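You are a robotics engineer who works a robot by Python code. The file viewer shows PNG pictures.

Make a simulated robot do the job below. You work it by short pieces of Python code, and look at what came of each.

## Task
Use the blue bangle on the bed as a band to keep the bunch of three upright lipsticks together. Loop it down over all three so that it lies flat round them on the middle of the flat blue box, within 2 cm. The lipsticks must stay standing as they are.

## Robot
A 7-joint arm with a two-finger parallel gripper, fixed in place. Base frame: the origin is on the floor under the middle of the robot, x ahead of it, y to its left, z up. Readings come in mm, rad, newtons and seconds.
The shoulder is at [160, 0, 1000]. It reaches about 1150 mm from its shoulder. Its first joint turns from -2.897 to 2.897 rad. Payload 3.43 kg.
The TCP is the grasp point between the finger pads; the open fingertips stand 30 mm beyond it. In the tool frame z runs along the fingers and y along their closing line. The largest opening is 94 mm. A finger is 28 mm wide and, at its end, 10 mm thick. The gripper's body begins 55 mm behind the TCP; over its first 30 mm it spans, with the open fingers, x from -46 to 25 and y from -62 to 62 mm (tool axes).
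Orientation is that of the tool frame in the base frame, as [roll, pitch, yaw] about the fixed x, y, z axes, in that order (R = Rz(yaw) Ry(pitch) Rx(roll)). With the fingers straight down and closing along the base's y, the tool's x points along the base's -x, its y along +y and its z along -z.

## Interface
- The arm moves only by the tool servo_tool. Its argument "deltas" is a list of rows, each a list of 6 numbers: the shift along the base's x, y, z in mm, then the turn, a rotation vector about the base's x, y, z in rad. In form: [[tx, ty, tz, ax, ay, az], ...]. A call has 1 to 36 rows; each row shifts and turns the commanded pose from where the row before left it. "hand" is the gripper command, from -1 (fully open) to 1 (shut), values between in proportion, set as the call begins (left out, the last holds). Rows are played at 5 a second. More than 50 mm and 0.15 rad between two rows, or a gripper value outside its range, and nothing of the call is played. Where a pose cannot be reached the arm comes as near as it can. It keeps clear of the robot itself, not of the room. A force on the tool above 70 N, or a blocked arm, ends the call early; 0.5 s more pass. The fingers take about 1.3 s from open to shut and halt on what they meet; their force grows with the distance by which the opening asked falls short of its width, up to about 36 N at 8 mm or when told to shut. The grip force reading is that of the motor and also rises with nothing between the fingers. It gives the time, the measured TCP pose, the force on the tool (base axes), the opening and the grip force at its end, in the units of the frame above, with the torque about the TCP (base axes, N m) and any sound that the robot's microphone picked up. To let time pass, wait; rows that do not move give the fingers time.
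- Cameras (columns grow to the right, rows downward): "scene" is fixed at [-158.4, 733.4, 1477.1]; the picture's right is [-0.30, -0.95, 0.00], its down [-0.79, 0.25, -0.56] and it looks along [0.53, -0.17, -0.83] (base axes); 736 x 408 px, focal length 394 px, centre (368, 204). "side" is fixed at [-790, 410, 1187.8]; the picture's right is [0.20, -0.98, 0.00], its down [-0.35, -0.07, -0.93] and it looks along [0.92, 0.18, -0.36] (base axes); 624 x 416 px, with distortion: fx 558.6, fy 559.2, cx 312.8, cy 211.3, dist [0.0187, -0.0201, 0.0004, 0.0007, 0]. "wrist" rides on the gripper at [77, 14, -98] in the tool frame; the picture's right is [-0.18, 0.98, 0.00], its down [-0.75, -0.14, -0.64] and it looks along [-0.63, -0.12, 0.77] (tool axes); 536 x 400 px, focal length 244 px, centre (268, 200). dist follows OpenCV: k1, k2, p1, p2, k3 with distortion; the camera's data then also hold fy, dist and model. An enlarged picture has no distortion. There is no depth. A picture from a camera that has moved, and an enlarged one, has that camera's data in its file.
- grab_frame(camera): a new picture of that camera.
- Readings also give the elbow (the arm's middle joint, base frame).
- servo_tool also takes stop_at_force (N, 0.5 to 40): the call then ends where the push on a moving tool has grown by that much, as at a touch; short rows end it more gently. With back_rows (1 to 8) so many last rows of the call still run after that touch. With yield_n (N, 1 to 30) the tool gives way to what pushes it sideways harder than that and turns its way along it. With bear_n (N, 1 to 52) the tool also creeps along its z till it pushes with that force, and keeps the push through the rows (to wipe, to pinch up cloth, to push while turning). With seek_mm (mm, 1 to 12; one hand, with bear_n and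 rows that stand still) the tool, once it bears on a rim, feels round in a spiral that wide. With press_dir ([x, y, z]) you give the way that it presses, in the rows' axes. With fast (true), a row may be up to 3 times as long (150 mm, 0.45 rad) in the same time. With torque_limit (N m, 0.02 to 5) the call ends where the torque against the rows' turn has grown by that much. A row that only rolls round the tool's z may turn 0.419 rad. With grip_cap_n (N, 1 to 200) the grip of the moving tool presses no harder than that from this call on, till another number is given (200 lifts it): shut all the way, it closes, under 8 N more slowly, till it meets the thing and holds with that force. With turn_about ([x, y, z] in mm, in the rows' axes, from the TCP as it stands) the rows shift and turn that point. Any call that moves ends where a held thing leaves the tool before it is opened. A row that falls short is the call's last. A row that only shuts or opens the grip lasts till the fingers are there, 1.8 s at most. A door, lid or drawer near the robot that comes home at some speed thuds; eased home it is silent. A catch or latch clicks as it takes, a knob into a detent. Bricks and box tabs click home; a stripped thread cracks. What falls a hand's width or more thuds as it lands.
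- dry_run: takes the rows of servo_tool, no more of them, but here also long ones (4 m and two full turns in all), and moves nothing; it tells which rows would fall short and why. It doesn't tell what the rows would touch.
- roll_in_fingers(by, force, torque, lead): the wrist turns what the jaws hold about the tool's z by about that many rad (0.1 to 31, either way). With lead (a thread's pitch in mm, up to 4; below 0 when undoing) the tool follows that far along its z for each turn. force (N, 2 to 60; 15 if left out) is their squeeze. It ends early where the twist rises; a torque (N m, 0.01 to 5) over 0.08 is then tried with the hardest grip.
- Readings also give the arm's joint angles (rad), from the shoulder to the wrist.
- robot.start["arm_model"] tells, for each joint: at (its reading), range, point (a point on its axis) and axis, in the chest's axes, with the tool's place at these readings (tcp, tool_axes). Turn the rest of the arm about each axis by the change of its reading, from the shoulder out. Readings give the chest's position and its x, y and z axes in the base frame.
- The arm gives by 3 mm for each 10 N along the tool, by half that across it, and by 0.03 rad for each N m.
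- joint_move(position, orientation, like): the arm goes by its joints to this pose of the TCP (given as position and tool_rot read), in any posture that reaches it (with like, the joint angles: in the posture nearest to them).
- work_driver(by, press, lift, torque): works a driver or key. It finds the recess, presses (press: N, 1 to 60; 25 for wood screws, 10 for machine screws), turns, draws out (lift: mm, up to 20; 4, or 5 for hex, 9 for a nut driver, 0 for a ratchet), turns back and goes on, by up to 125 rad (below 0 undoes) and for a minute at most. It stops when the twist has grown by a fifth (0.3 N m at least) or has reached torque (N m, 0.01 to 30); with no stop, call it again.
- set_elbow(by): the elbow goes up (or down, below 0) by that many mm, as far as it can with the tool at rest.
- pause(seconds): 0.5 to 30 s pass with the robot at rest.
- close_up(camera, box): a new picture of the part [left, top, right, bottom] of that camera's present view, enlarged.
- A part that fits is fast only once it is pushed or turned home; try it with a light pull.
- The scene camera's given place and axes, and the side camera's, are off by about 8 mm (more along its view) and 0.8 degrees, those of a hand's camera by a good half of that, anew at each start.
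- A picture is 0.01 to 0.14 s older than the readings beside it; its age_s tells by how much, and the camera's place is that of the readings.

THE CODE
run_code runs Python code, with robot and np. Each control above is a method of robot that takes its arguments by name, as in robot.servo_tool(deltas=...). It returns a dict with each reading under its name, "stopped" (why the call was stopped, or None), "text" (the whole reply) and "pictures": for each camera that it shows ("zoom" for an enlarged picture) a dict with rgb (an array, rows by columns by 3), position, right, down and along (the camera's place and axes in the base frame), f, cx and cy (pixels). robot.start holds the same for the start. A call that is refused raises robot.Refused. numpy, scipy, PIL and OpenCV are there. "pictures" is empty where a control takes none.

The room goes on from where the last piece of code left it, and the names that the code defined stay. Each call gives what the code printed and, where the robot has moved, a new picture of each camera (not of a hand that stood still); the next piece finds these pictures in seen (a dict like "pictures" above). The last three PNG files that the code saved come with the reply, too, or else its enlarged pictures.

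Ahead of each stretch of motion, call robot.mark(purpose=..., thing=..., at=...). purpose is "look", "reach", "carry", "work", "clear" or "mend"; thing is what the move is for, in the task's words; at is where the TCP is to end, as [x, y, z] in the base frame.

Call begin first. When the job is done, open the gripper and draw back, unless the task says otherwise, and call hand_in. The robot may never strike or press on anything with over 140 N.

Request:
begin()

```text
The code runs in /workdir/runs/start0.
time: 0.0
position: [564.1, 374.1, 850.6]
tool_rot: [3.14, 0.0, 3.141]
force: [0.5, -0.2, 0.1]
moment: [-0.01, -0.02, 0.01]
gripper_width: 94.2
gripper_force: 0.1
joint angles: [-0.735, 0.517, 0.016, 2.079, -0.016, 0.546, 0.763]
elbow: [370.1, 193.2, 1411.6]
chest position: [161.4, -1.0, 998.8]
chest axes: [[1.0, -0.0002, -0.0006], [0.0002, 1.0, -0.0001], [0.0006, 0.0001, 1.0]]
at 0 s; pictures: scene, wrist, side
```

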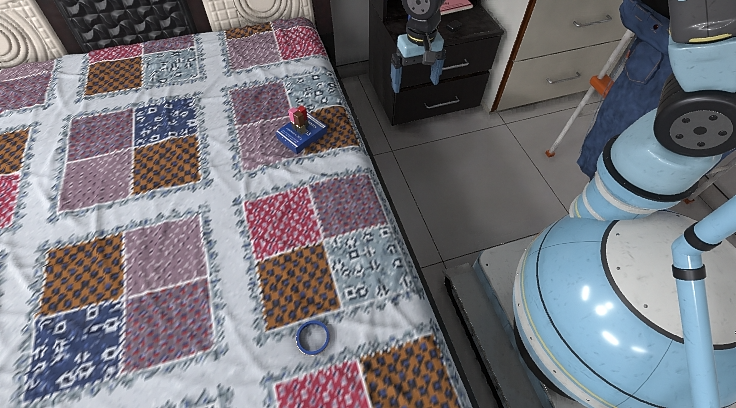

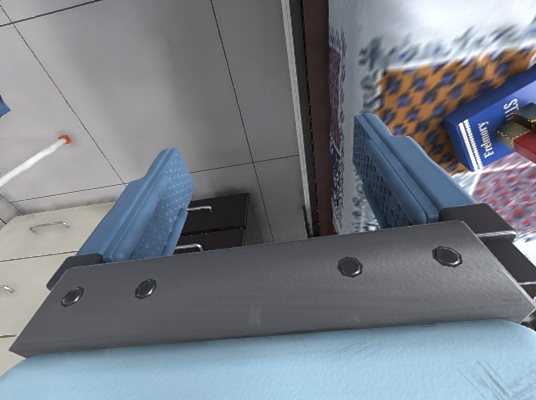

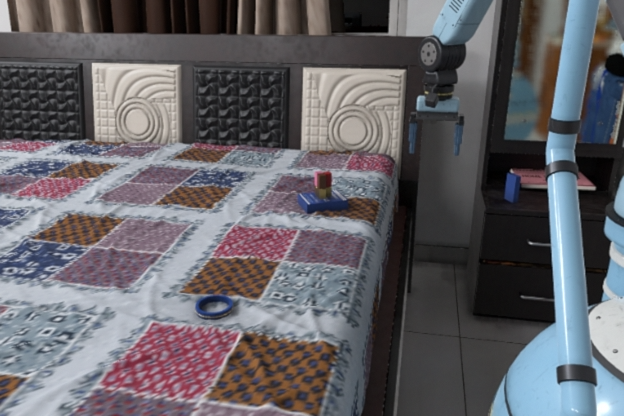

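```python
import numpy as np, cv2
from PIL import Image
print(robot.start.keys())
for k,p in robot.start['pictures'].items():
    print(k,{a:b for a,b in p.items() if a!='rgb'})
print(robot.start['arm_model'])
Z={}
def cu(name,cam,box):
    r=robot.close_up(camera=cam,box=box); p=r['pictures']['zoom']; Z[name]=p
    Image.fromarray(p['rgb']).save(name+'.png'); print(name,p['rgb'].shape,{a:b for a,b in p.items() if a!='rgb'})
    return p
cu('s_box','scene',[265,90,335,160])
cu('s_ban','scene',[280,305,346,371])
cu('d_box','side',[288,158,358,228])
```

```text
dict_keys(['stopped', 'text', 'time', 'position', 'tool_rot', 'force', 'moment', 'gripper_width', 'gripper_force', 'joint angles', 'elbow', 'chest position', 'chest axes', 'pictures', 'arm_model'])
scene {'position': array([-158.4,  733.4, 1477.1]), 'right': array([-0.3019, -0.9533,  0.    ]), 'down': array([-0.7903,  0.2503, -0.5593]), 'along': array([ 0.5332, -0.1688, -0.829 ]), 'f': 393.7, 'cx': 368.0, 'cy': 204.0, 'age_s': 0.055}
wrist {'position': array([487.2, 388.6, 948.3]), 'right': array([1.855e-01, 9.826e-01, 2.000e-04]), 'down': array([ 0.7537, -0.1424,  0.6416]), 'along': array([ 0.6305, -0.1188, -0.767 ]), 'f': 244.1, 'cx': 268.0, 'cy': 200.0, 'age_s': 0.047}
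side {'position': array([-790. ,  410. , 1187.8]), 'right': array([ 0.1977, -0.9803,  0.    ]), 'down': array([-0.3486, -0.0703, -0.9346]), 'along': array([ 0.9162,  0.1847, -0.3556]), 'f': 558.6, 'cx': 312.8, 'cy': 211.3, 'fy': 559.2, 'dist': array([ 0.0187, -0.0201,  0.0004,  0.0007,  0.    ]), 'model': 'radial', 'age_s': 0.092}
{'at': [-0.73548, 0.51662, 0.01606, 2.07781, -0.01518, 0.54576, 0.76271], 'range': [[-2.86234, 2.86234], [-1.46608, 2.05949], [-2.56563, 2.56563], [0.03491, 2.56563], [-2.86234, 2.86234], [-2.00713, 2.00713], [-3.00197, 3.00197]], 'point': [[-0.5, 0.0, -158.4], [-0.6, -0.1, 1.6], [54.1, 49.5, 131.5], [208.9, 190.6, 413.7], [289.0, 266.2, 315.3], [402.2, 374.1, 58.8], [402.3, 374.2, -11.2]], 'axis': [[0.0006, 0.0001, -1.0], [-0.671, 0.7415, -0.0003], [0.3658, 0.3314, 0.8697], [-0.6812, 0.732, 0.0076], [0.3767, 0.3594, -0.8538], [-0.6906, 0.7232, -0.0003], [0.0016, 0.0011, -1.0]], 'slides': [False, False, False, False, False, False, False], 'tcp': [402.5, 374.4, -146.2], 'tool_axes': [[-1.0, 0.0003, -0.0016], [0.0003, 1.0, 0.0011], [0.0016, 0.0011, -1.0]]}
s_box (408, 736, 3) {'position': array([-158.4,  733.4, 1477.1]), 'right': array([-0.3019, -0.9533,  0.    ]), 'down': array([-0.7903,  0.2503, -0.5593]), 'along': array([ 0.5332, -0.1688, -0.829 ]), 'f': 2294.9, 'cx': 764.3, 'cy': 664.5, 'age_s': 0.055}
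s_ban (408, 736, 3) {'position': array([-158.4,  733.4, 1477.1]), 'right': array([-0.3019, -0.9533,  0.    ]), 'down': array([-0.7903,  0.2503, -0.5593]), 'along': array([ 0.5332, -0.1688, -0.829 ]), 'f': 2434.0, 'cx': 708.0, 'cy': -624.4, 'age_s': 0.055}
d_box (414, 624, 3) {'position': array([-790. ,  410. , 1187.8]), 'right': array([ 0.1977, -0.9803,  0.    ]), 'down': array([-0.3486, -0.0703, -0.9346]), 'along': array([ 0.9162,  0.1847, -0.3556]), 'f': 3305.6, 'cx': 251.5, 'cy': 315.1, 'age_s': 0.092}
at 0 s; pictures: s_box.png, s_ban.png, d_box.png
```

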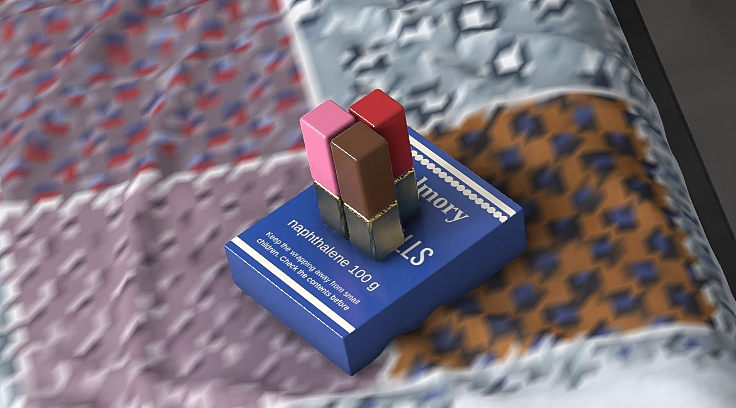

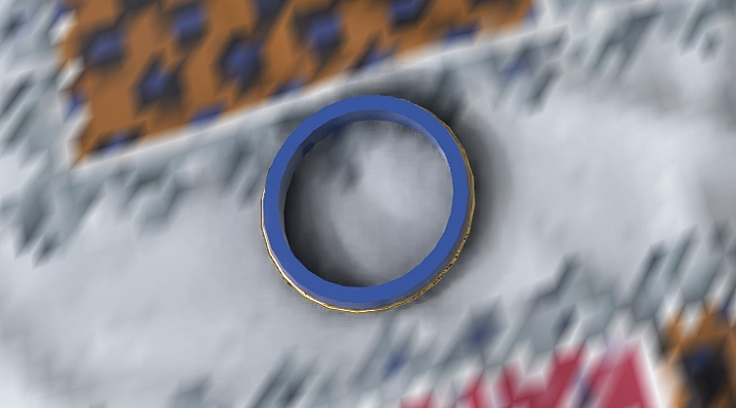

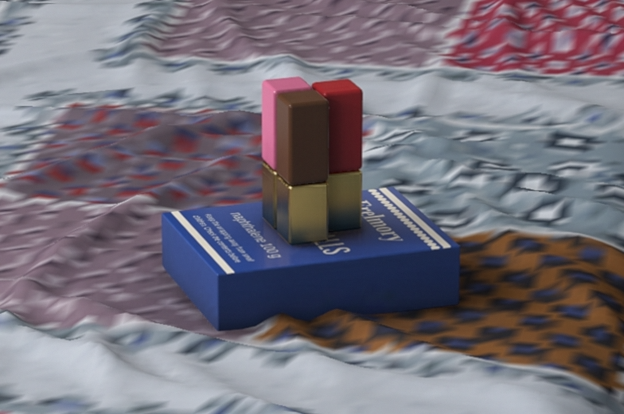

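```python
cu('d_ban','side',[180,272,250,342])
cu('s_hand','scene',[370,15,470,105])
cu('d_hand','side',[390,80,490,170])
```

```text
d_ban (414, 624, 3) {'position': array([-790. ,  410. , 1187.8]), 'right': array([ 0.1977, -0.9803,  0.    ]), 'down': array([-0.3486, -0.0703, -0.9346]), 'along': array([ 0.9162,  0.1847, -0.3556]), 'f': 3313.2, 'cx': 891.7, 'cy': -359.5, 'age_s': 0.092}
s_hand (408, 736, 3) {'position': array([-158.4,  733.4, 1477.1]), 'right': array([-0.3019, -0.9533,  0.    ]), 'down': array([-0.7903,  0.2503, -0.5593]), 'along': array([ 0.5332, -0.1688, -0.829 ]), 'f': 1784.9, 'cx': 132.3, 'cy': 856.8, 'age_s': 0.055}
d_hand (414, 624, 3) {'position': array([-790. ,  410. , 1187.8]), 'right': array([ 0.1977, -0.9803,  0.    ]), 'down': array([-0.3486, -0.0703, -0.9346]), 'along': array([ 0.9162,  0.1847, -0.3556]), 'f': 2575.0, 'cx': -273.3, 'cy': 603.8, 'age_s': 0.092}
at 0 s; pictures: d_ban.png, s_hand.png, d_hand.png
```

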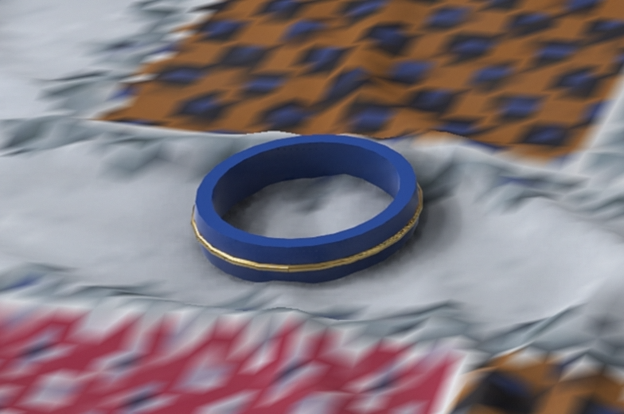

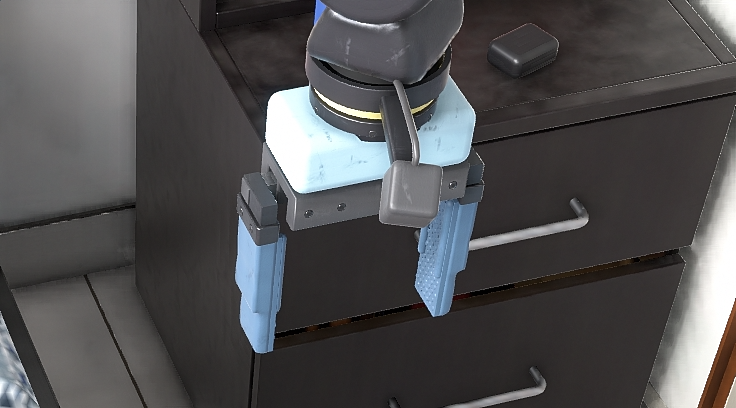

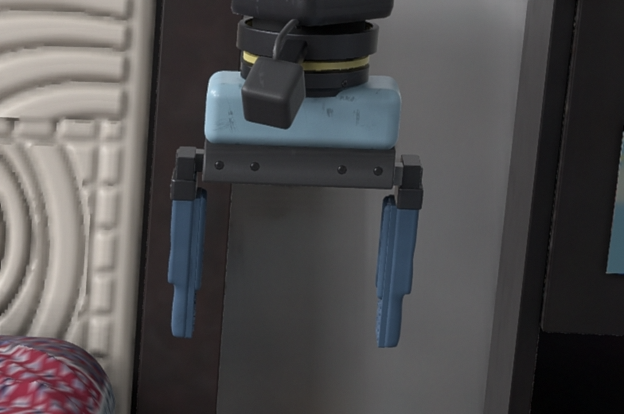

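```python
cu('w_box','wrist',[416,60,536,190])
Image.fromarray(robot.start['pictures']['scene']['rgb']).resize((1472,816),Image.LANCZOS).save('scene.png')
Image.fromarray(robot.start['pictures']['side']['rgb']).resize((1248,832),Image.LANCZOS).save('side.png')
```

```text
w_box (400, 536, 3) {'position': array([487.2, 388.6, 948.3]), 'right': array([1.855e-01, 9.826e-01, 2.000e-04]), 'down': array([ 0.7537, -0.1424,  0.6416]), 'along': array([ 0.6305, -0.1188, -0.767 ]), 'f': 751.1, 'cx': -288.6, 'cy': 430.8, 'age_s': 0.047}
at 0 s; pictures: w_box.png, scene.png, side.png
```

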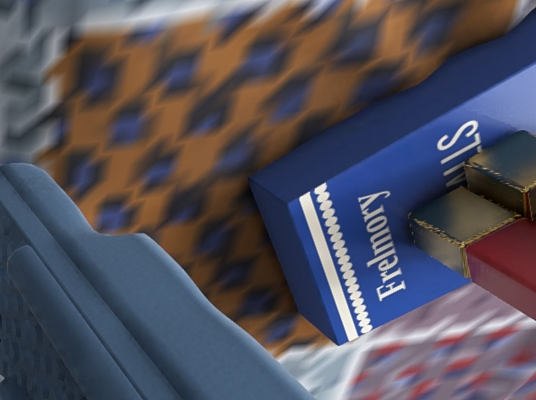

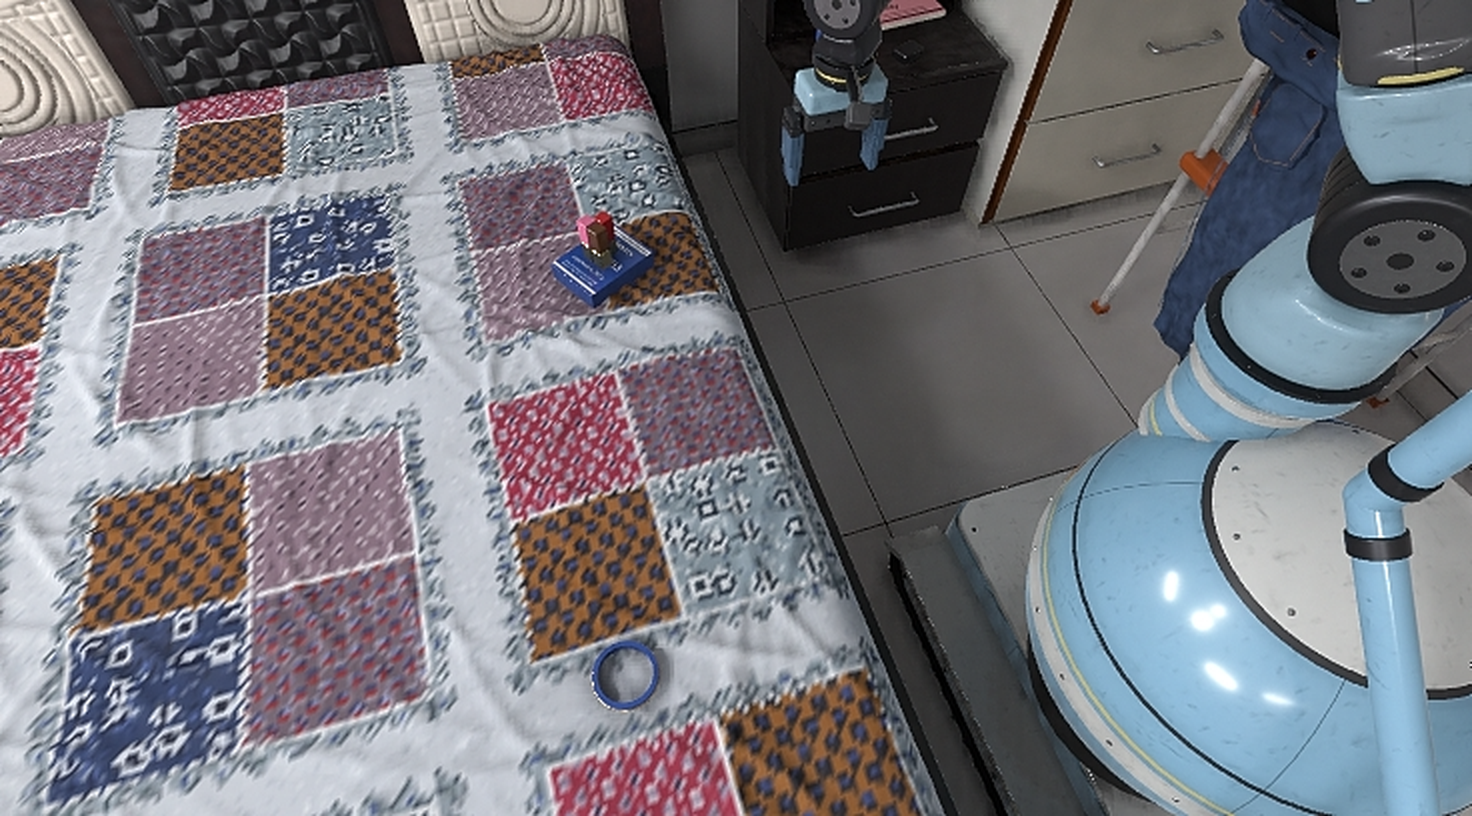

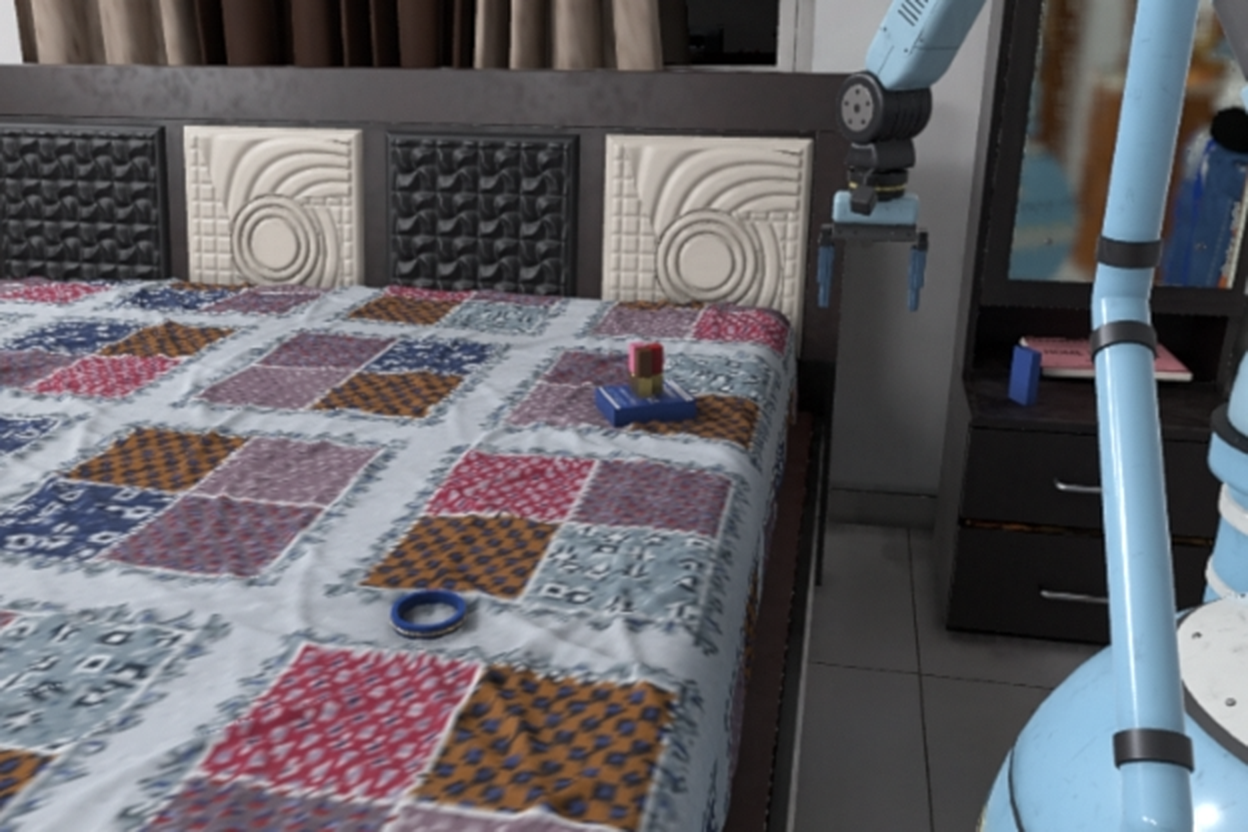

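```python
from scipy.spatial.transform import Rotation as Rot
from scipy.optimize import least_squares
np.set_printoptions(precision=2,suppress=True,linewidth=160)
def ray(p,uv):
    d=np.array(p['along'])+np.array(p['right'])*(uv[0]-p['cx'])/p['f']+np.array(p['down'])*(uv[1]-p['cy'])/p['f']
    return np.array(p['position'],float),d/np.linalg.norm(d)
def proj(p,X):
    d=np.array(X,float)-p['position']; z=d@p['along']
    return np.stack([p['cx']+p['f']*(d@p['right'])/z,p['cy']+p['f']*(d@p['down'])/z],-1)
def tri(obs):
    A=np.zeros((3,3));b=np.zeros(3);rs=[]
    for p,uv in obs:
        if isinstance(p,str):p=Z[p]
        o,d=ray(p,uv);M=np.eye(3)-np.outer(d,d);A+=M;b+=M@o;rs.append((o,M))
    X=np.linalg.solve(A,b)
    return X,np.array([np.linalg.norm(M@(X-o)) for o,M in rs])
def onz(p,uv,z):
    if isinstance(p,str):p=Z[p]
    o,d=ray(p,uv);return o+d*(z-o[2])/d[2]
pts={'boxL':[('s_box',(224,245)),('d_box',(162,212))],
'boxN':[('s_box',(346,339)),('d_box',(219,275))],
'boxR':[('s_box',(522,205)),('d_box',(459,248)),('w_box',(287,203))],
'boxR2':[('s_box',(522,205)),('d_box',(459,248))],
'boxF':[('d_box',(392,186)),('w_box',(340,344))],
'boxNb':[('s_box',(351,376)),('d_box',(219,330))],
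'brown':[('s_box',(359,139)),('d_box',(301,93))],
'pink':[('s_box',(327,117)),('d_box',(286,81))],
'red':[('s_box',(376,105)),('d_box',(337,84))],
'ban':[('s_ban',(367,199)),('d_ban',(306,191))],
'tipL':[('s_hand',(258,346)),('d_hand',(182,336))],
'tipR':[('s_hand',(433,308)),('d_hand',(387,346))],
}
for k,v in pts.items(): print(k,*tri(v))
for n in ['s_hand','d_hand']:
    print(n,proj(Z[n],[[564.1,374.1+52,820.6],[564.1,374.1-52,820.6]]))
```

```text
boxL [670.27 746.17 671.48] [2.04 2.04]
boxN [594.58 702.32 669.73] [2. 2.]
boxR [654.96 598.37 664.64] [4.65 5.18 9.12]
boxR2 [656.79 601.32 668.03] [1.46 1.46]
boxF [727.41 640.52 665.87] [7.78 7.78]
boxNb [597.05 703.35 641.68] [1.57 1.57]
brown [644.26 674.39 743.02] [1.62 1.62]
pink [663.77 685.26 742.3 ] [1.5 1.5]
red [665.83 661.74 741.54] [1.22 1.22]
ban [ 92.83 777.31 641.32] [3.73 3.73]
tipL [550.31 436.78 836.01] [1.74 1.74]
tipR [553.44 332.4  834.46] [3.05 3.05]
s_hand [[268.4  346.2 ]
 [443.16 308.66]]
d_hand [[198.77 360.23]
 [399.21 370.67]]
at 0 s; pictures: none, as the robot has not moved
```

```python
def cu(name,cam,box,sc=1,save=True,v=False):
    r=robot.close_up(camera=cam,box=[int(b) for b in box]); p=r['pictures']['zoom']; Z[name]=p; p['cam']=cam; p['pose']=dict(POSE)
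    im=Image.fromarray(p['rgb'])
    if sc!=1: im=im.resize((im.width*sc,im.height*sc),Image.BICUBIC)
    if save: im.save(name+'.png')
    if v: print(name,p['rgb'].shape,p['f'],p['cx'],p['cy'])
    return p
POSE={'p':np.array(robot.start['position']),'r':np.array(robot.start['tool_rot']),'w':robot.start['gripper_width'],'id':0}
for n,p in Z.items():
    p['cam']={'s':'scene','d':'side','w':'wrist'}[n[0]];p['pose']=dict(POSE)
cu('s_hand0','scene',[384,28,452,96],2,v=True)
cu('d_hand0','side',[402,90,471,159],2,v=True)
cu('w_f0','wrist',[0,0,536,400],2,v=True)
```

```text
s_hand0 (408, 736, 3) 2362.4 68.0 1056.0
d_hand0 (414, 624, 3) 3360.3 -430.7 727.8
w_f0 (400, 536, 3) 244.1 268.0 200.0
at 0 s; pictures: s_hand0.png, d_hand0.png, w_f0.png
```

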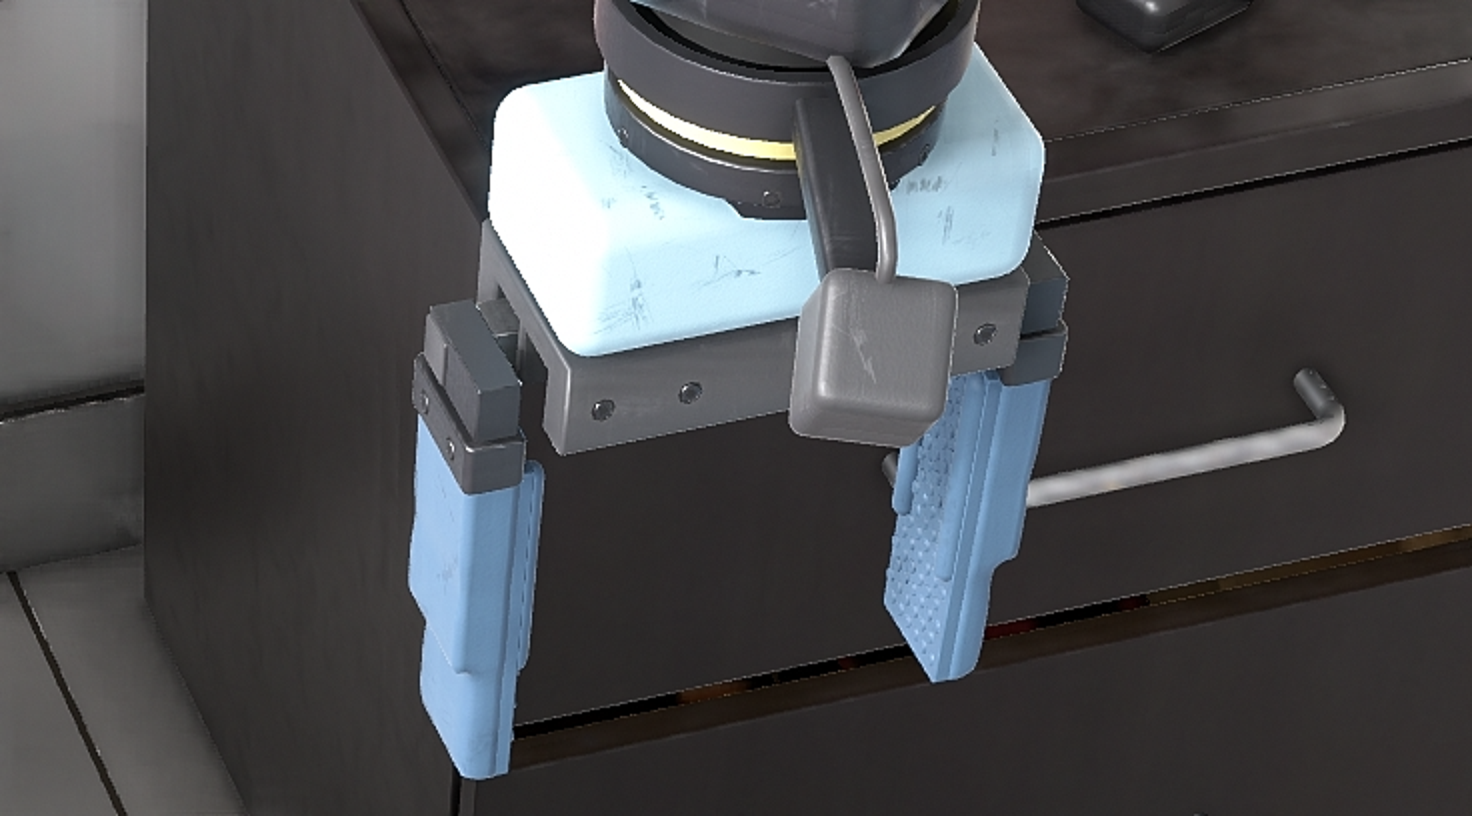

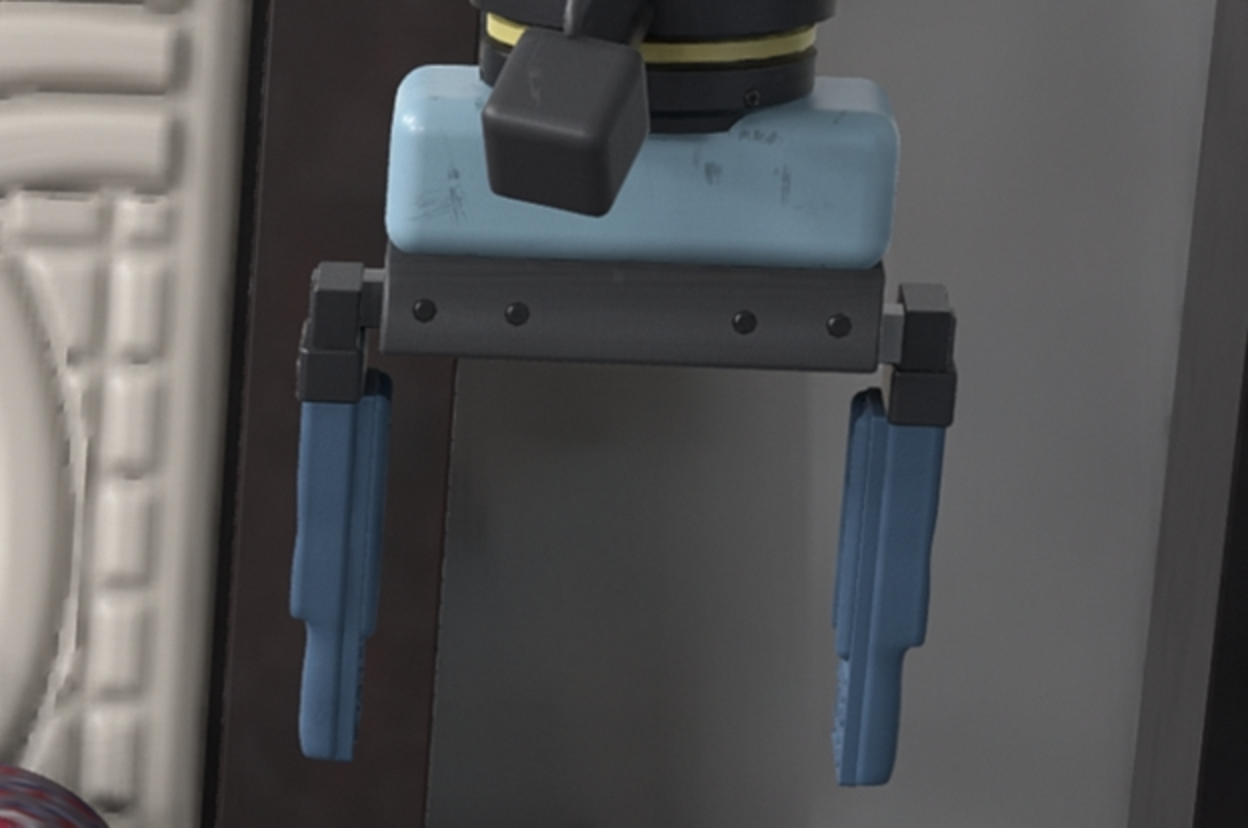

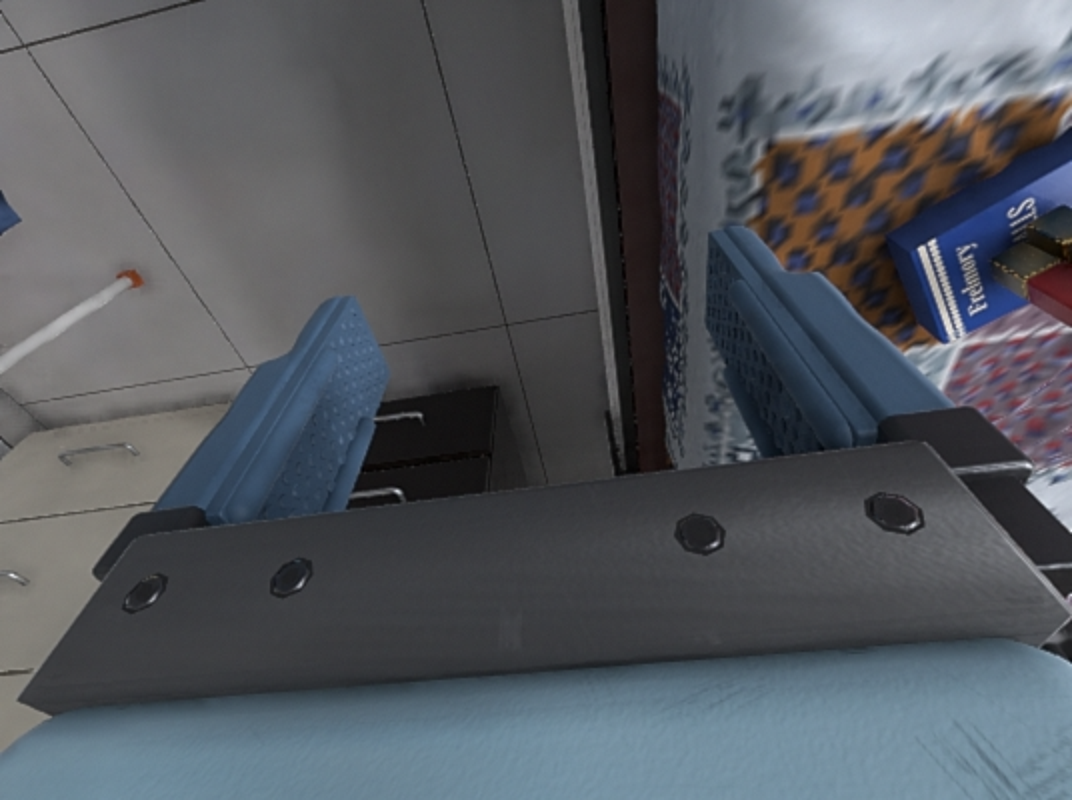

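```python
cu('s_f0','scene',[0,0,736,408],save=False,v=True); cu('d_f0','side',[0,0,624,416],save=False,v=True)
def Rof(pose): return Rot.from_euler('xyz',pose['r']).as_matrix()
def orth(p):
    M=np.stack([p['right'],p['down'],p['along']],1);U,_,Vt=np.linalg.svd(M);return U@Vt
CAL={'scene':np.zeros(6),'side':np.zeros(6),'wrist':np.zeros(6)}
def cam(p,cal=None):
    if isinstance(p,str):p=Z[p]
    c=(cal or CAL)[p['cam']]
    if '_M' not in p: p['_M']=orth(p)
    M=p['_M']; M2=M@Rot.from_rotvec(c[3:]).as_matrix()
    return dict(position=p['position']+M@c[:3],right=M2[:,0],down=M2[:,1],along=M2[:,2],f=p['f'],cx=p['cx'],cy=p['cy'])
OBS=[] # (pic, name, uv, sigma px)
def add(pic,sc,sig,**kw):
    for k,uv in kw.items(): OBS.append((pic,k,np.array(uv,float)/sc,sig))
add('s_hand0',2,0.7,S1=(603,409),S2=(690,392),S4=(985,334))
add('s_hand0',2,1.5,Bp=(561,455),Tpn=(509,774),Tmn=(934,684),Tmf=(885,603))
add('d_hand0',2,0.7,S1=(424,311),S2=(517,314),S3=(745,322),S4=(839,325))
add('d_hand0',2,1.5,Bp=(382,352),Bm=(878,372),Tpn=(353,761),Tmn=(837,785))
add('w_f0',2,0.7,S1=(894,513),S2=(700,534),S3=(291,578),S4=(144,593))
add('w_f0',2,1.5,Bp=(927,442),Bm=(138,536),Tpn=(709,231),Tpf=(706,322),Tmn=(354,295),Tmf=(390,373))
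add('w_f0',2,0.8,fl1=(505,324),crutch=(131,278),cab=(498,387))
add('s_f0',2,0.8,fl1=(783,301),crutch=(1100,307),cab=(787,249))
add('s_box',1,1.2,boxL=(224,245),boxN=(346,339),boxR=(522,205))
add('d_box',1,1.2,boxL=(162,212),boxN=(219,275),boxR=(459,248),boxF=(392,186))
add('w_box',1,1.2,boxR=(287,203),boxF=(340,344))
add('s_box',1,2,brown=(359,139),pink=(327,117),red=(376,105))
add('d_box',1,2,brown=(301,93),pink=(286,81),red=(337,84))
add('s_ban',1,1.5,ban=(367,199));add('d_ban',1,1.5,ban=(306,191))
TOOLF=['S1','S2','S3','S4','Bp','Bm','Tpn','Tpf','Tmn','Tmf']
G0=np.array([25,41,23,-64,25,49,-55,13,30,0.]);GS=np.array([3,5,5,5,2,5,1.5,1,0.7,0.5])
def toolpt(k,g,w):
    sx,a,b,sz,bx,c,bz,tx,tz,dw=g
    h=w/2+dw
    return np.array({'S1':(sx,a,sz),'S2':(sx,b,sz),'S3':(sx,-b,sz),'S4':(sx,-a,sz),'Bp':(bx,c,bz),'Bm':(bx,-c,bz),'Tpn':(tx,h,tz),'Tpf':(-tx,h,tz),'Tmn':(tx,-h,tz),'Tmf':(-tx,-h,tz)}[k])
W={}
def BA(verbose=True):
    global CAL,G,W
    names=sorted({o[1] for o in OBS if o[1] not in TOOLF})
    names=[n for n in names if sum(o[1]==n for o in OBS)>1]
    X0=[tri([(cam(o[0]),o[2]) for o in OBS if o[1]==n])[0] for n in names]
    obs=[o for o in OBS if o[1] in names or o[1] in TOOLF]
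    x0=np.concatenate([CAL['scene'],CAL['side'],CAL['wrist'],G0,np.ravel(X0)])
    sg=np.array([6,6,10,.01,.01,.01]);SG=np.concatenate([sg,sg,sg*.55])
    def un(x): return {'scene':x[:6],'side':x[6:12],'wrist':x[12:18]},x[18:28],dict(zip(names,x[28:].reshape(-1,3)))
    def res(x):
        cal,g,w=un(x);cs={n:cam(n,cal) for n in {o[0] for o in obs}};r=[]
        for pic,k,uv,s in obs:
            po=Z[pic]['pose']
            X=po['p']+Rof(po)@toolpt(k,g,po['w']) if k in TOOLF else w[k]
            r.append((proj(cs[pic],X)-uv)/s)
        ex=[w[n][2]/3 for n in names if n.startswith('fl')]
        return np.concatenate([np.ravel(r),x[:18]/SG,(g-G0)/GS,ex])
    s=least_squares(res,x0,x_scale='jac',loss='soft_l1',f_scale=2)
    CAL,G,W=un(s.x)
    if verbose:
        for k,c in CAL.items():print(k,c[:3],np.degrees(c[3:]))
        print('G',G)
        for n in names:print(n,W[n])
        for o,r in zip(obs,s.fun[:2*len(obs)].reshape(-1,2)):
            if np.abs(r).max()>1.8:print('res',o[0],o[1],r*o[3])
    return s
s=BA()
```

```text
s_f0 (408, 736, 3) 393.7 368.0 204.0
d_f0 (414, 624, 3) 557.5 313.0 210.2
scene [ 4.25  1.46 -6.87] [-0.33  0.15 -0.18]
side [4.47 3.49 7.86] [-0.42  0.17  0.31]
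wrist [ 0.68  3.86 10.76] [-0.06  0.04  0.08]
G [ 24.27  39.32  21.6  -63.86  23.64  47.12 -55.12  13.53  29.98   0.47]
ban [ 85.64 770.6  635.04]
boxF [740.65 638.17 650.7 ]
boxL [679.97 741.12 651.67]
boxN [601.23 696.52 651.51]
boxR [663.66 594.32 649.56]
brown [655.39 668.35 723.39]
cab [1199.95  159.65   16.52]
crutch [ 787.83 -515.96    8.45]
fl1 [1044.66  217.5    -0.11]
pink [675.71 679.42 722.28]
red [677.66 655.51 721.55]
at 0 s; pictures: 012_zoom.png, 013_zoom.png
```

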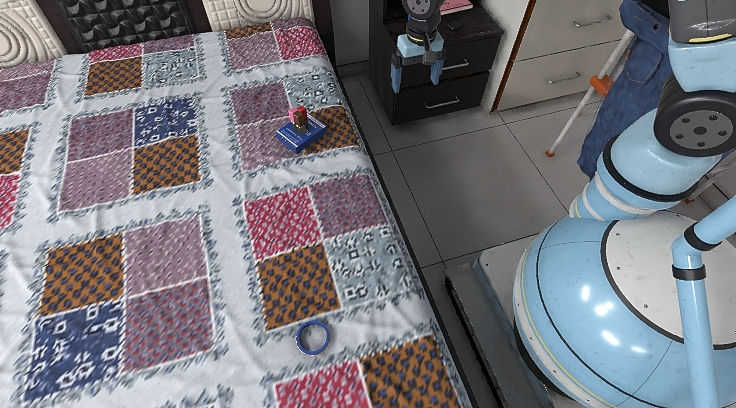

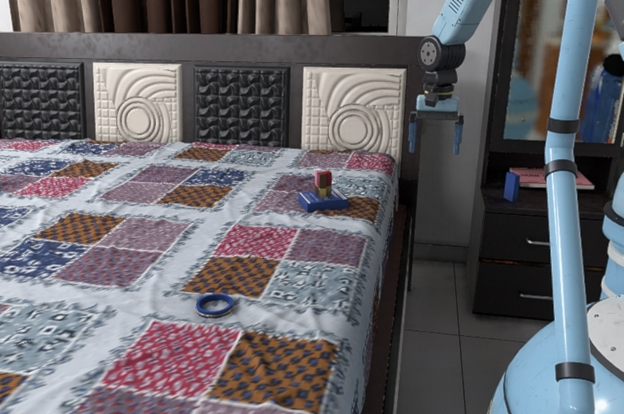

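```python
def crop(name,box,sc,out=None,draw=None):
    im=Image.fromarray(Z[name]['rgb']).crop(box); im=im.resize((im.width*sc,im.height*sc),Image.BICUBIC)
    a=np.array(im)
    if draw:
        for P,col in draw:
            uv=(proj(cam(name),P)-np.array(box[:2]))*sc
            for q in np.atleast_2d(uv):
                if np.abs(q).max()<5000: cv2.circle(a,(int(round(q[0]-.5)),int(round(q[1]-.5))),1,col,-1)
    Image.fromarray(a).save((out or name+'_c')+'.png')
crop('s_ban',(240,80,500,330),4)
crop('d_ban',(180,115,440,300),4)
```

```text
at 0 s; pictures: s_ban_c.png, d_ban_c.png
```

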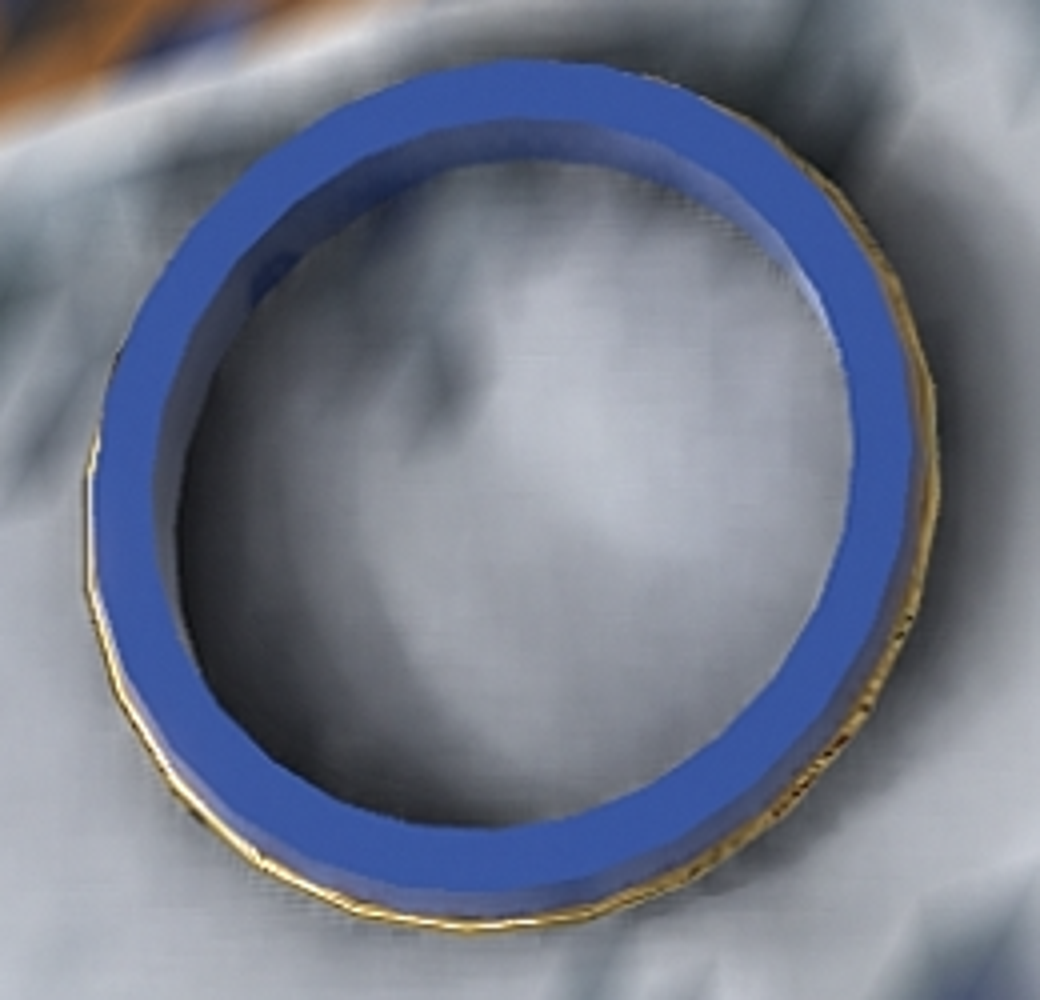

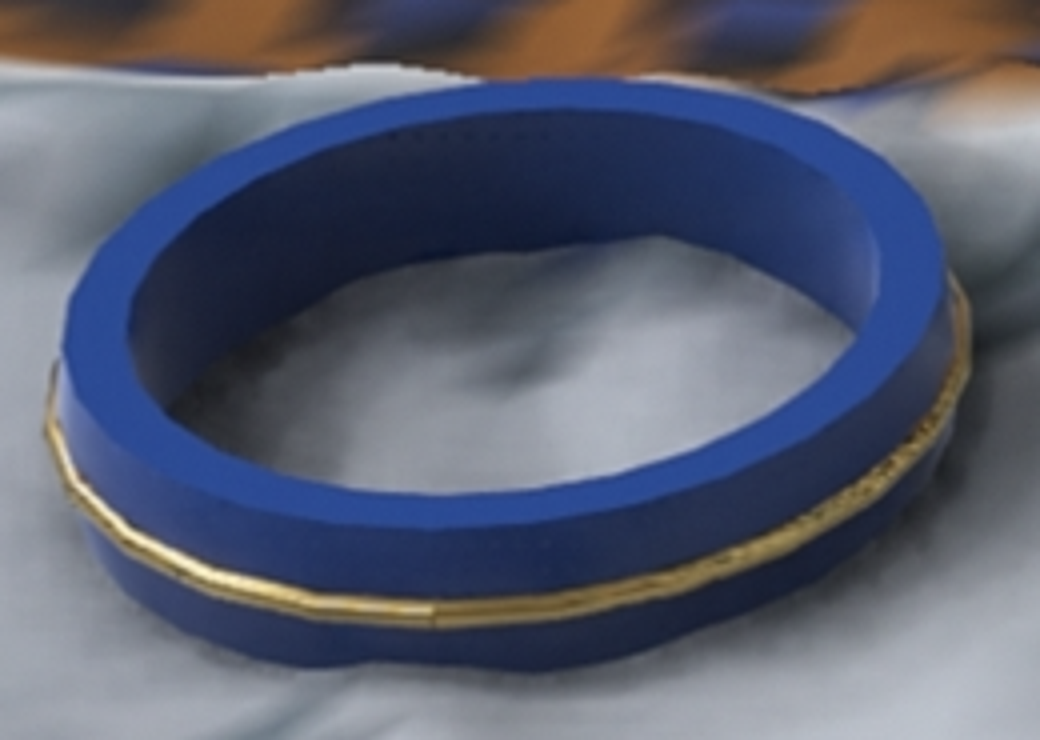

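```python
def P_(l,box,sc): return np.array(l,float)/sc+np.array(box[:2])
RING0=[('s_ban','in',P_([(520,118),(620,130),(735,190),(820,300),(852,430),(835,560),(770,690),(650,785),(490,828),(350,800),(225,712),(165,580),(155,460),(195,320),(290,208),(400,145)],(240,80),4)),
('s_ban','out',P_([(540,60),(400,83),(270,155),(170,265),(105,410),(95,530),(150,710),(270,835),(470,890),(640,860),(790,755),(885,600),(912,440),(880,280),(800,168),(680,88)],(240,80),4)),
('d_ban','in',P_([(580,108),(400,130),(260,180),(160,255),(128,330),(165,412),(280,475),(440,495),(620,468),(760,410),(858,330),(878,260),(840,185),(730,130)],(180,115),4)),
('d_ban','out',P_([(580,77),(400,98),(240,150),(110,238),(62,345),(110,438),(240,505),(430,528),(630,502),(800,432),(915,338),(945,260),(895,172),(760,102)],(180,115),4))]
def ringfit(data,c0,ri=None,ro=None,h=None):
    def un(x):
        n=np.array([x[3],x[4],1.]);n/=np.linalg.norm(n);return x[:3],n,x[5],x[6],x[7]
    def res(x):
        c,n,a,b,hh=un(x);r=[]
        for pic,kind,pts in data:
            p=cam(pic);cc=c-n*hh*(kind.endswith('b'));rad=a if kind.startswith('in') else b
            for uv in pts:
                o,d=ray(p,uv);X=o+d*((cc-o)@n)/(d@n);r.append(np.linalg.norm(X-cc)-rad)
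        r+= [(a-ri)*5 if ri else 0,(b-ro)*5 if ro else 0,(hh-h)*5 if h else (hh-16)*.01]
        return np.array(r)
    s=least_squares(res,np.r_[c0,0,0,30,36,16]);c,n,a,b,hh=un(s.x)
    print('top centre',c,'tilt deg',np.degrees(n[:2]),'ri,ro,h',np.array([a,b,hh]),'rms',np.sqrt(np.mean(s.fun**2)).round(2));return c,n,a,b,hh
rf=ringfit(RING0,W['ban'])
ringfit(RING0[:2],W['ban'],ro=rf[3]);ringfit(RING0[2:],W['ban'],ro=rf[3])
# gold band height and the bed line on the near wall
c,n,a,b,_=rf
for uv in [(435,612),(530,672),(310,668),(430,528)]:
    o,d=ray(cam('d_ban'),P_(uv,(180,115),4))
    t=np.linspace(900,1200,30001);X=o+t[:,None]*d;v=X-c;hh=v@n;rr=np.linalg.norm(v-hh[:,None]*n,axis=1);i=np.argmax(rr<b+.3);print(uv,hh[i],X[i])
for a_,b_ in [('boxL','boxN'),('boxN','boxR'),('boxR','boxF'),('boxF','boxL')]:print(np.linalg.norm(W[a_]-W[b_]))
print(np.mean([W[k] for k in ['boxL','boxN','boxR','boxF']],0))
print(robot.dry_run(deltas=[[86-564.1,770-374.1,735-850.6,0,0,0],[0,0,-85,0,0,0],[0,0,130,0,0,0],[584,-103,0,0,0,0],[0,0,-100,0,0,0]])['text'])
crop('s_box',(280,75,440,275),5)
crop('d_box',(240,65,390,255),5)
```

```text
top centre [ 86.35 770.78 635.37] tilt deg [-0.04  0.6 ] ri,ro,h [29.71 34.75 16.  ] rms 0.23
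top centre [ 86.48 770.6  635.16] tilt deg [-0.48 -0.94] ri,ro,h [29.71 34.75 16.  ] rms 0.14
top centre [ 89.79 772.42 633.15] tilt deg [-0.19  0.57] ri,ro,h [29.71 34.75 16.  ] rms 0.18
(435, 612) -7.456188857429325 [ 51.92 764.23 627.96]
(530, 672) -13.34087976165288 [ 53.84 757.59 622.14]
(310, 668) -13.42148717135026 [ 51.57 774.82 621.88]
(430, 528) 0.07156168512431293 [ 51.95 764.1  635.49]
90.48637064337296
119.77176703914198
88.60615034316902
119.51101439246158
[671.38 667.53 650.86]
every row is in reach
at 0 s; pictures: scene, wrist, side, s_box_c.png, d_box_c.png
```

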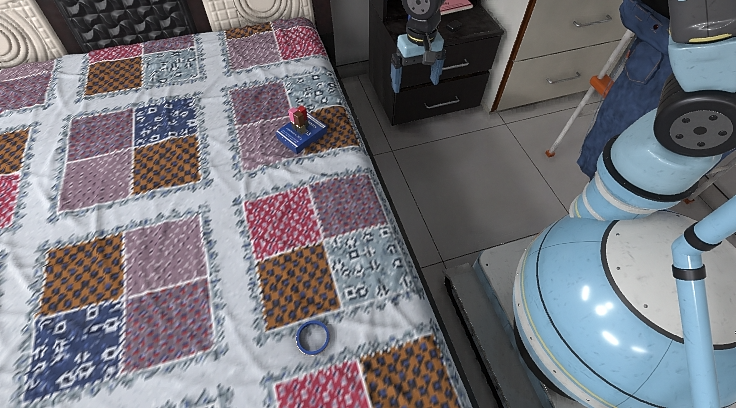

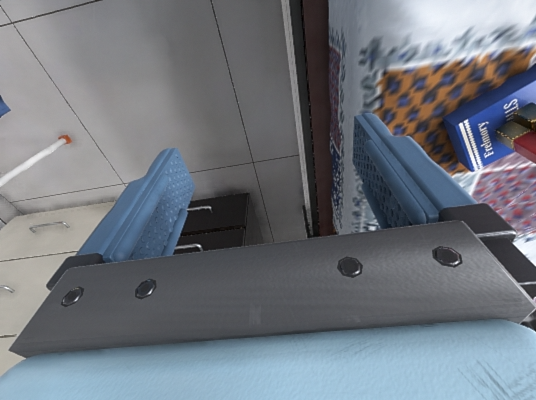

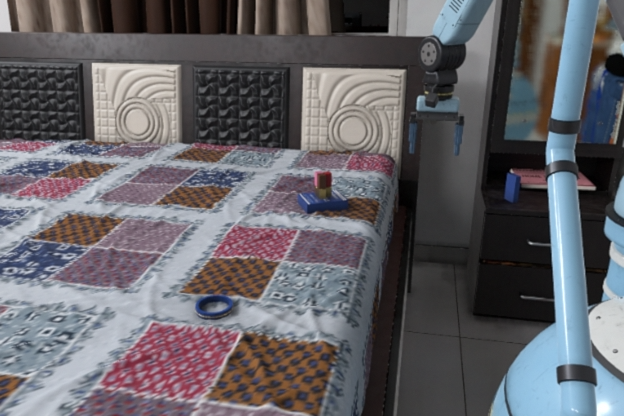

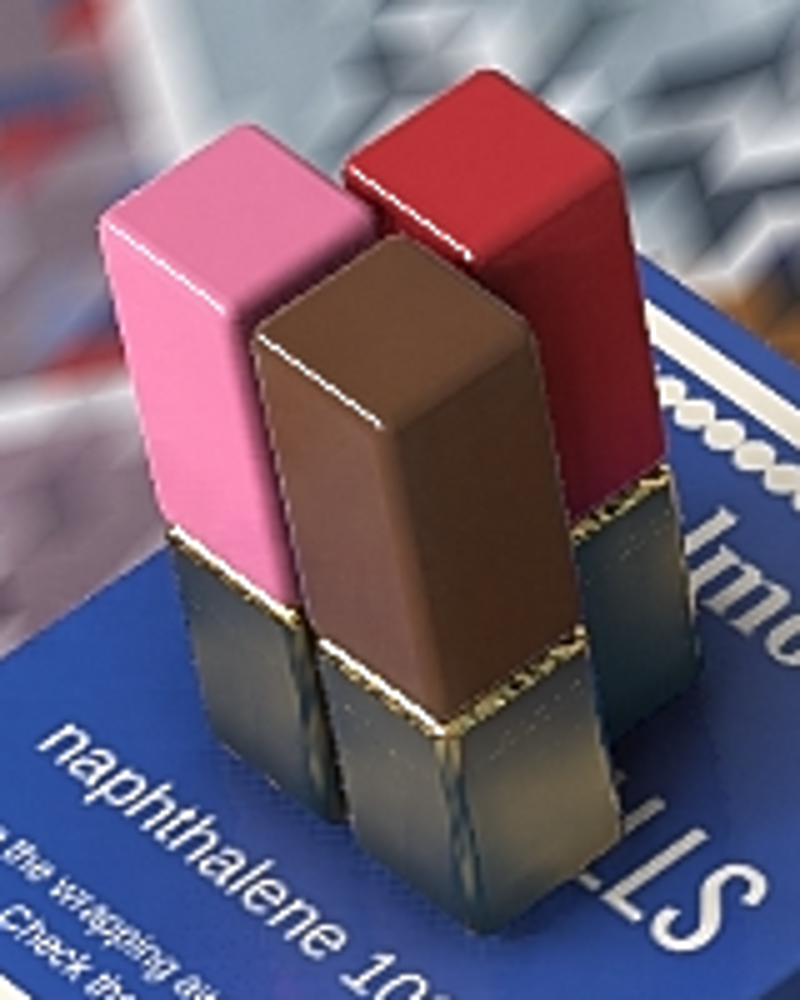

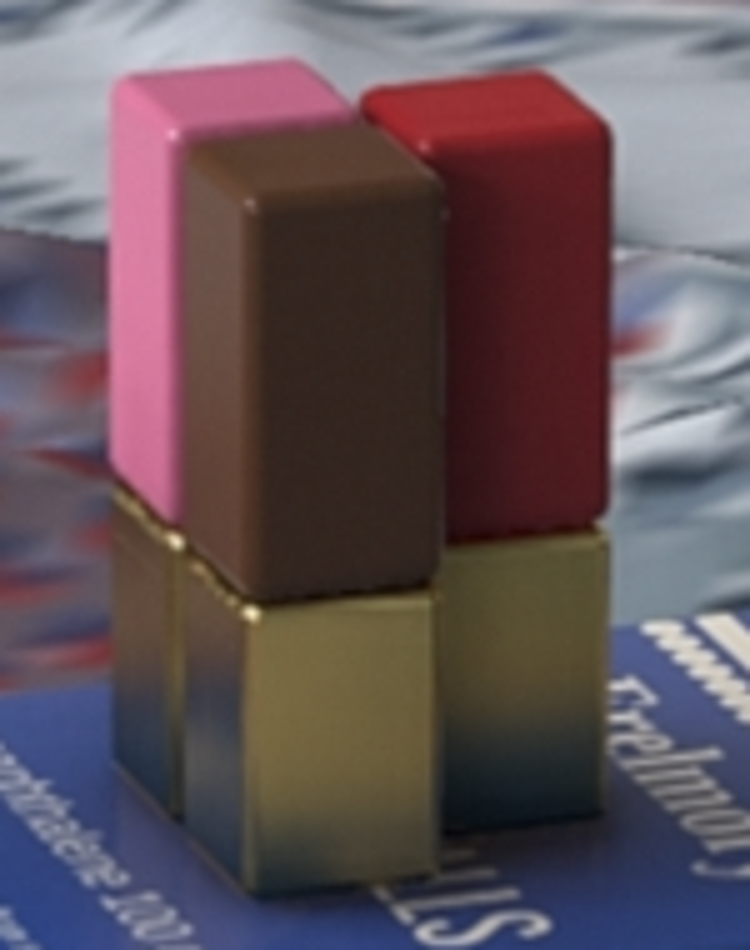

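```python
def upd(r):
    global POSE
    POSE={'p':np.array(r['position']),'r':np.array(r['tool_rot']),'w':r['gripper_width'],'id':POSE['id']+1}
    print(r['text']); return r
def rows_path(pts,vmax=42,rot=(0,0,0),n=None):
    pts=np.array(pts,float);L=np.r_[0,np.cumsum(np.linalg.norm(np.diff(pts,axis=0),axis=1))]
    n=n or max(3,int(np.ceil(L[-1]*1.5/vmax)))
    t=np.linspace(0,1,n+1);s=3*t**2-2*t**3
    Q=np.stack([np.interp(s*L[-1],L,pts[:,i]) for i in range(3)],1)
    return np.hstack([np.diff(Q,axis=0),np.diff(s)[:,None]*np.array(rot)]).tolist()
def bez(*P,n=200):
    P=[np.array(p,float) for p in P];t=np.linspace(0,1,n)[:,None]
    while len(P)>1:P=[(1-t)*a+t*b for a,b in zip(P[:-1],P[1:])]
    return P[0]
tgt=np.array([86.3,770.8,708.])
robot.mark(purpose='reach',thing='blue bangle',at=tgt.tolist())
r=upd(robot.servo_tool(deltas=rows_path(bez(POSE['p'],[130,735,800],tgt),45),hand=-1))
CMD=tgt.copy()
```

```text
time: 5.7
position: [84.5, 769.8, 709.3]
tool_rot: [-3.141, 0.0, 3.141]
force: [0.6, 0.0, -0.1]
moment: [-0.03, 0.02, 0.01]
gripper_width: 94.2
gripper_force: 0.0
joint angles: [-1.691, 1.031, -0.035, 1.386, 0.045, 0.723, 1.639]
elbow: [107.0, 449.2, 1220.5]
joints allow a turn about the tool's z of: [1.92, -5.411]
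chest position: [161.0, -0.9, 998.9]
chest axes: [[1.0, -0.0001, -0.0002], [0.0001, 1.0, -0.0001], [0.0002, 0.0001, 1.0]]
at 6 s; pictures: scene, wrist, side
```

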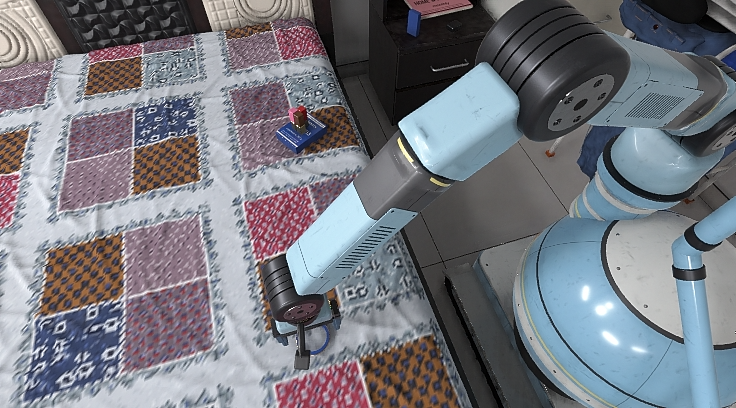

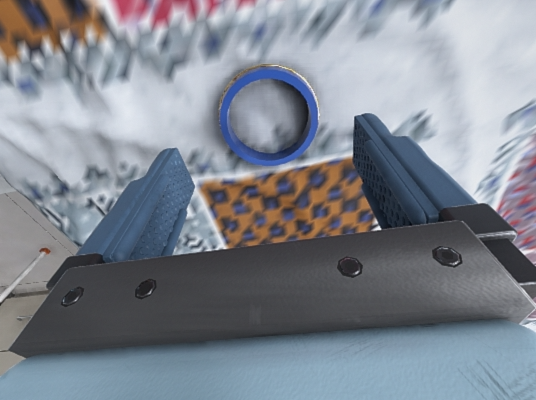

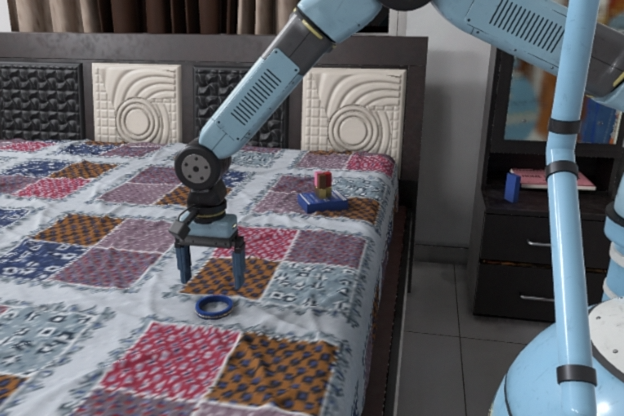

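```python
cu('w_ban1','wrist',[205,50,335,180],2,v=True)
cu('d_hand1','side',[165,210,255,300],2,v=True)
cu('s_hand1','scene',[270,295,350,375],2,v=True)
```

```text
w_ban1 (400, 536, 3) 751.1 261.8 461.5
d_hand1 (414, 624, 3) 2572.6 785.0 5.9
s_hand1 (408, 736, 3) 2008.0 663.8 -464.1
at 6 s; pictures: w_ban1.png, d_hand1.png, s_hand1.png
```

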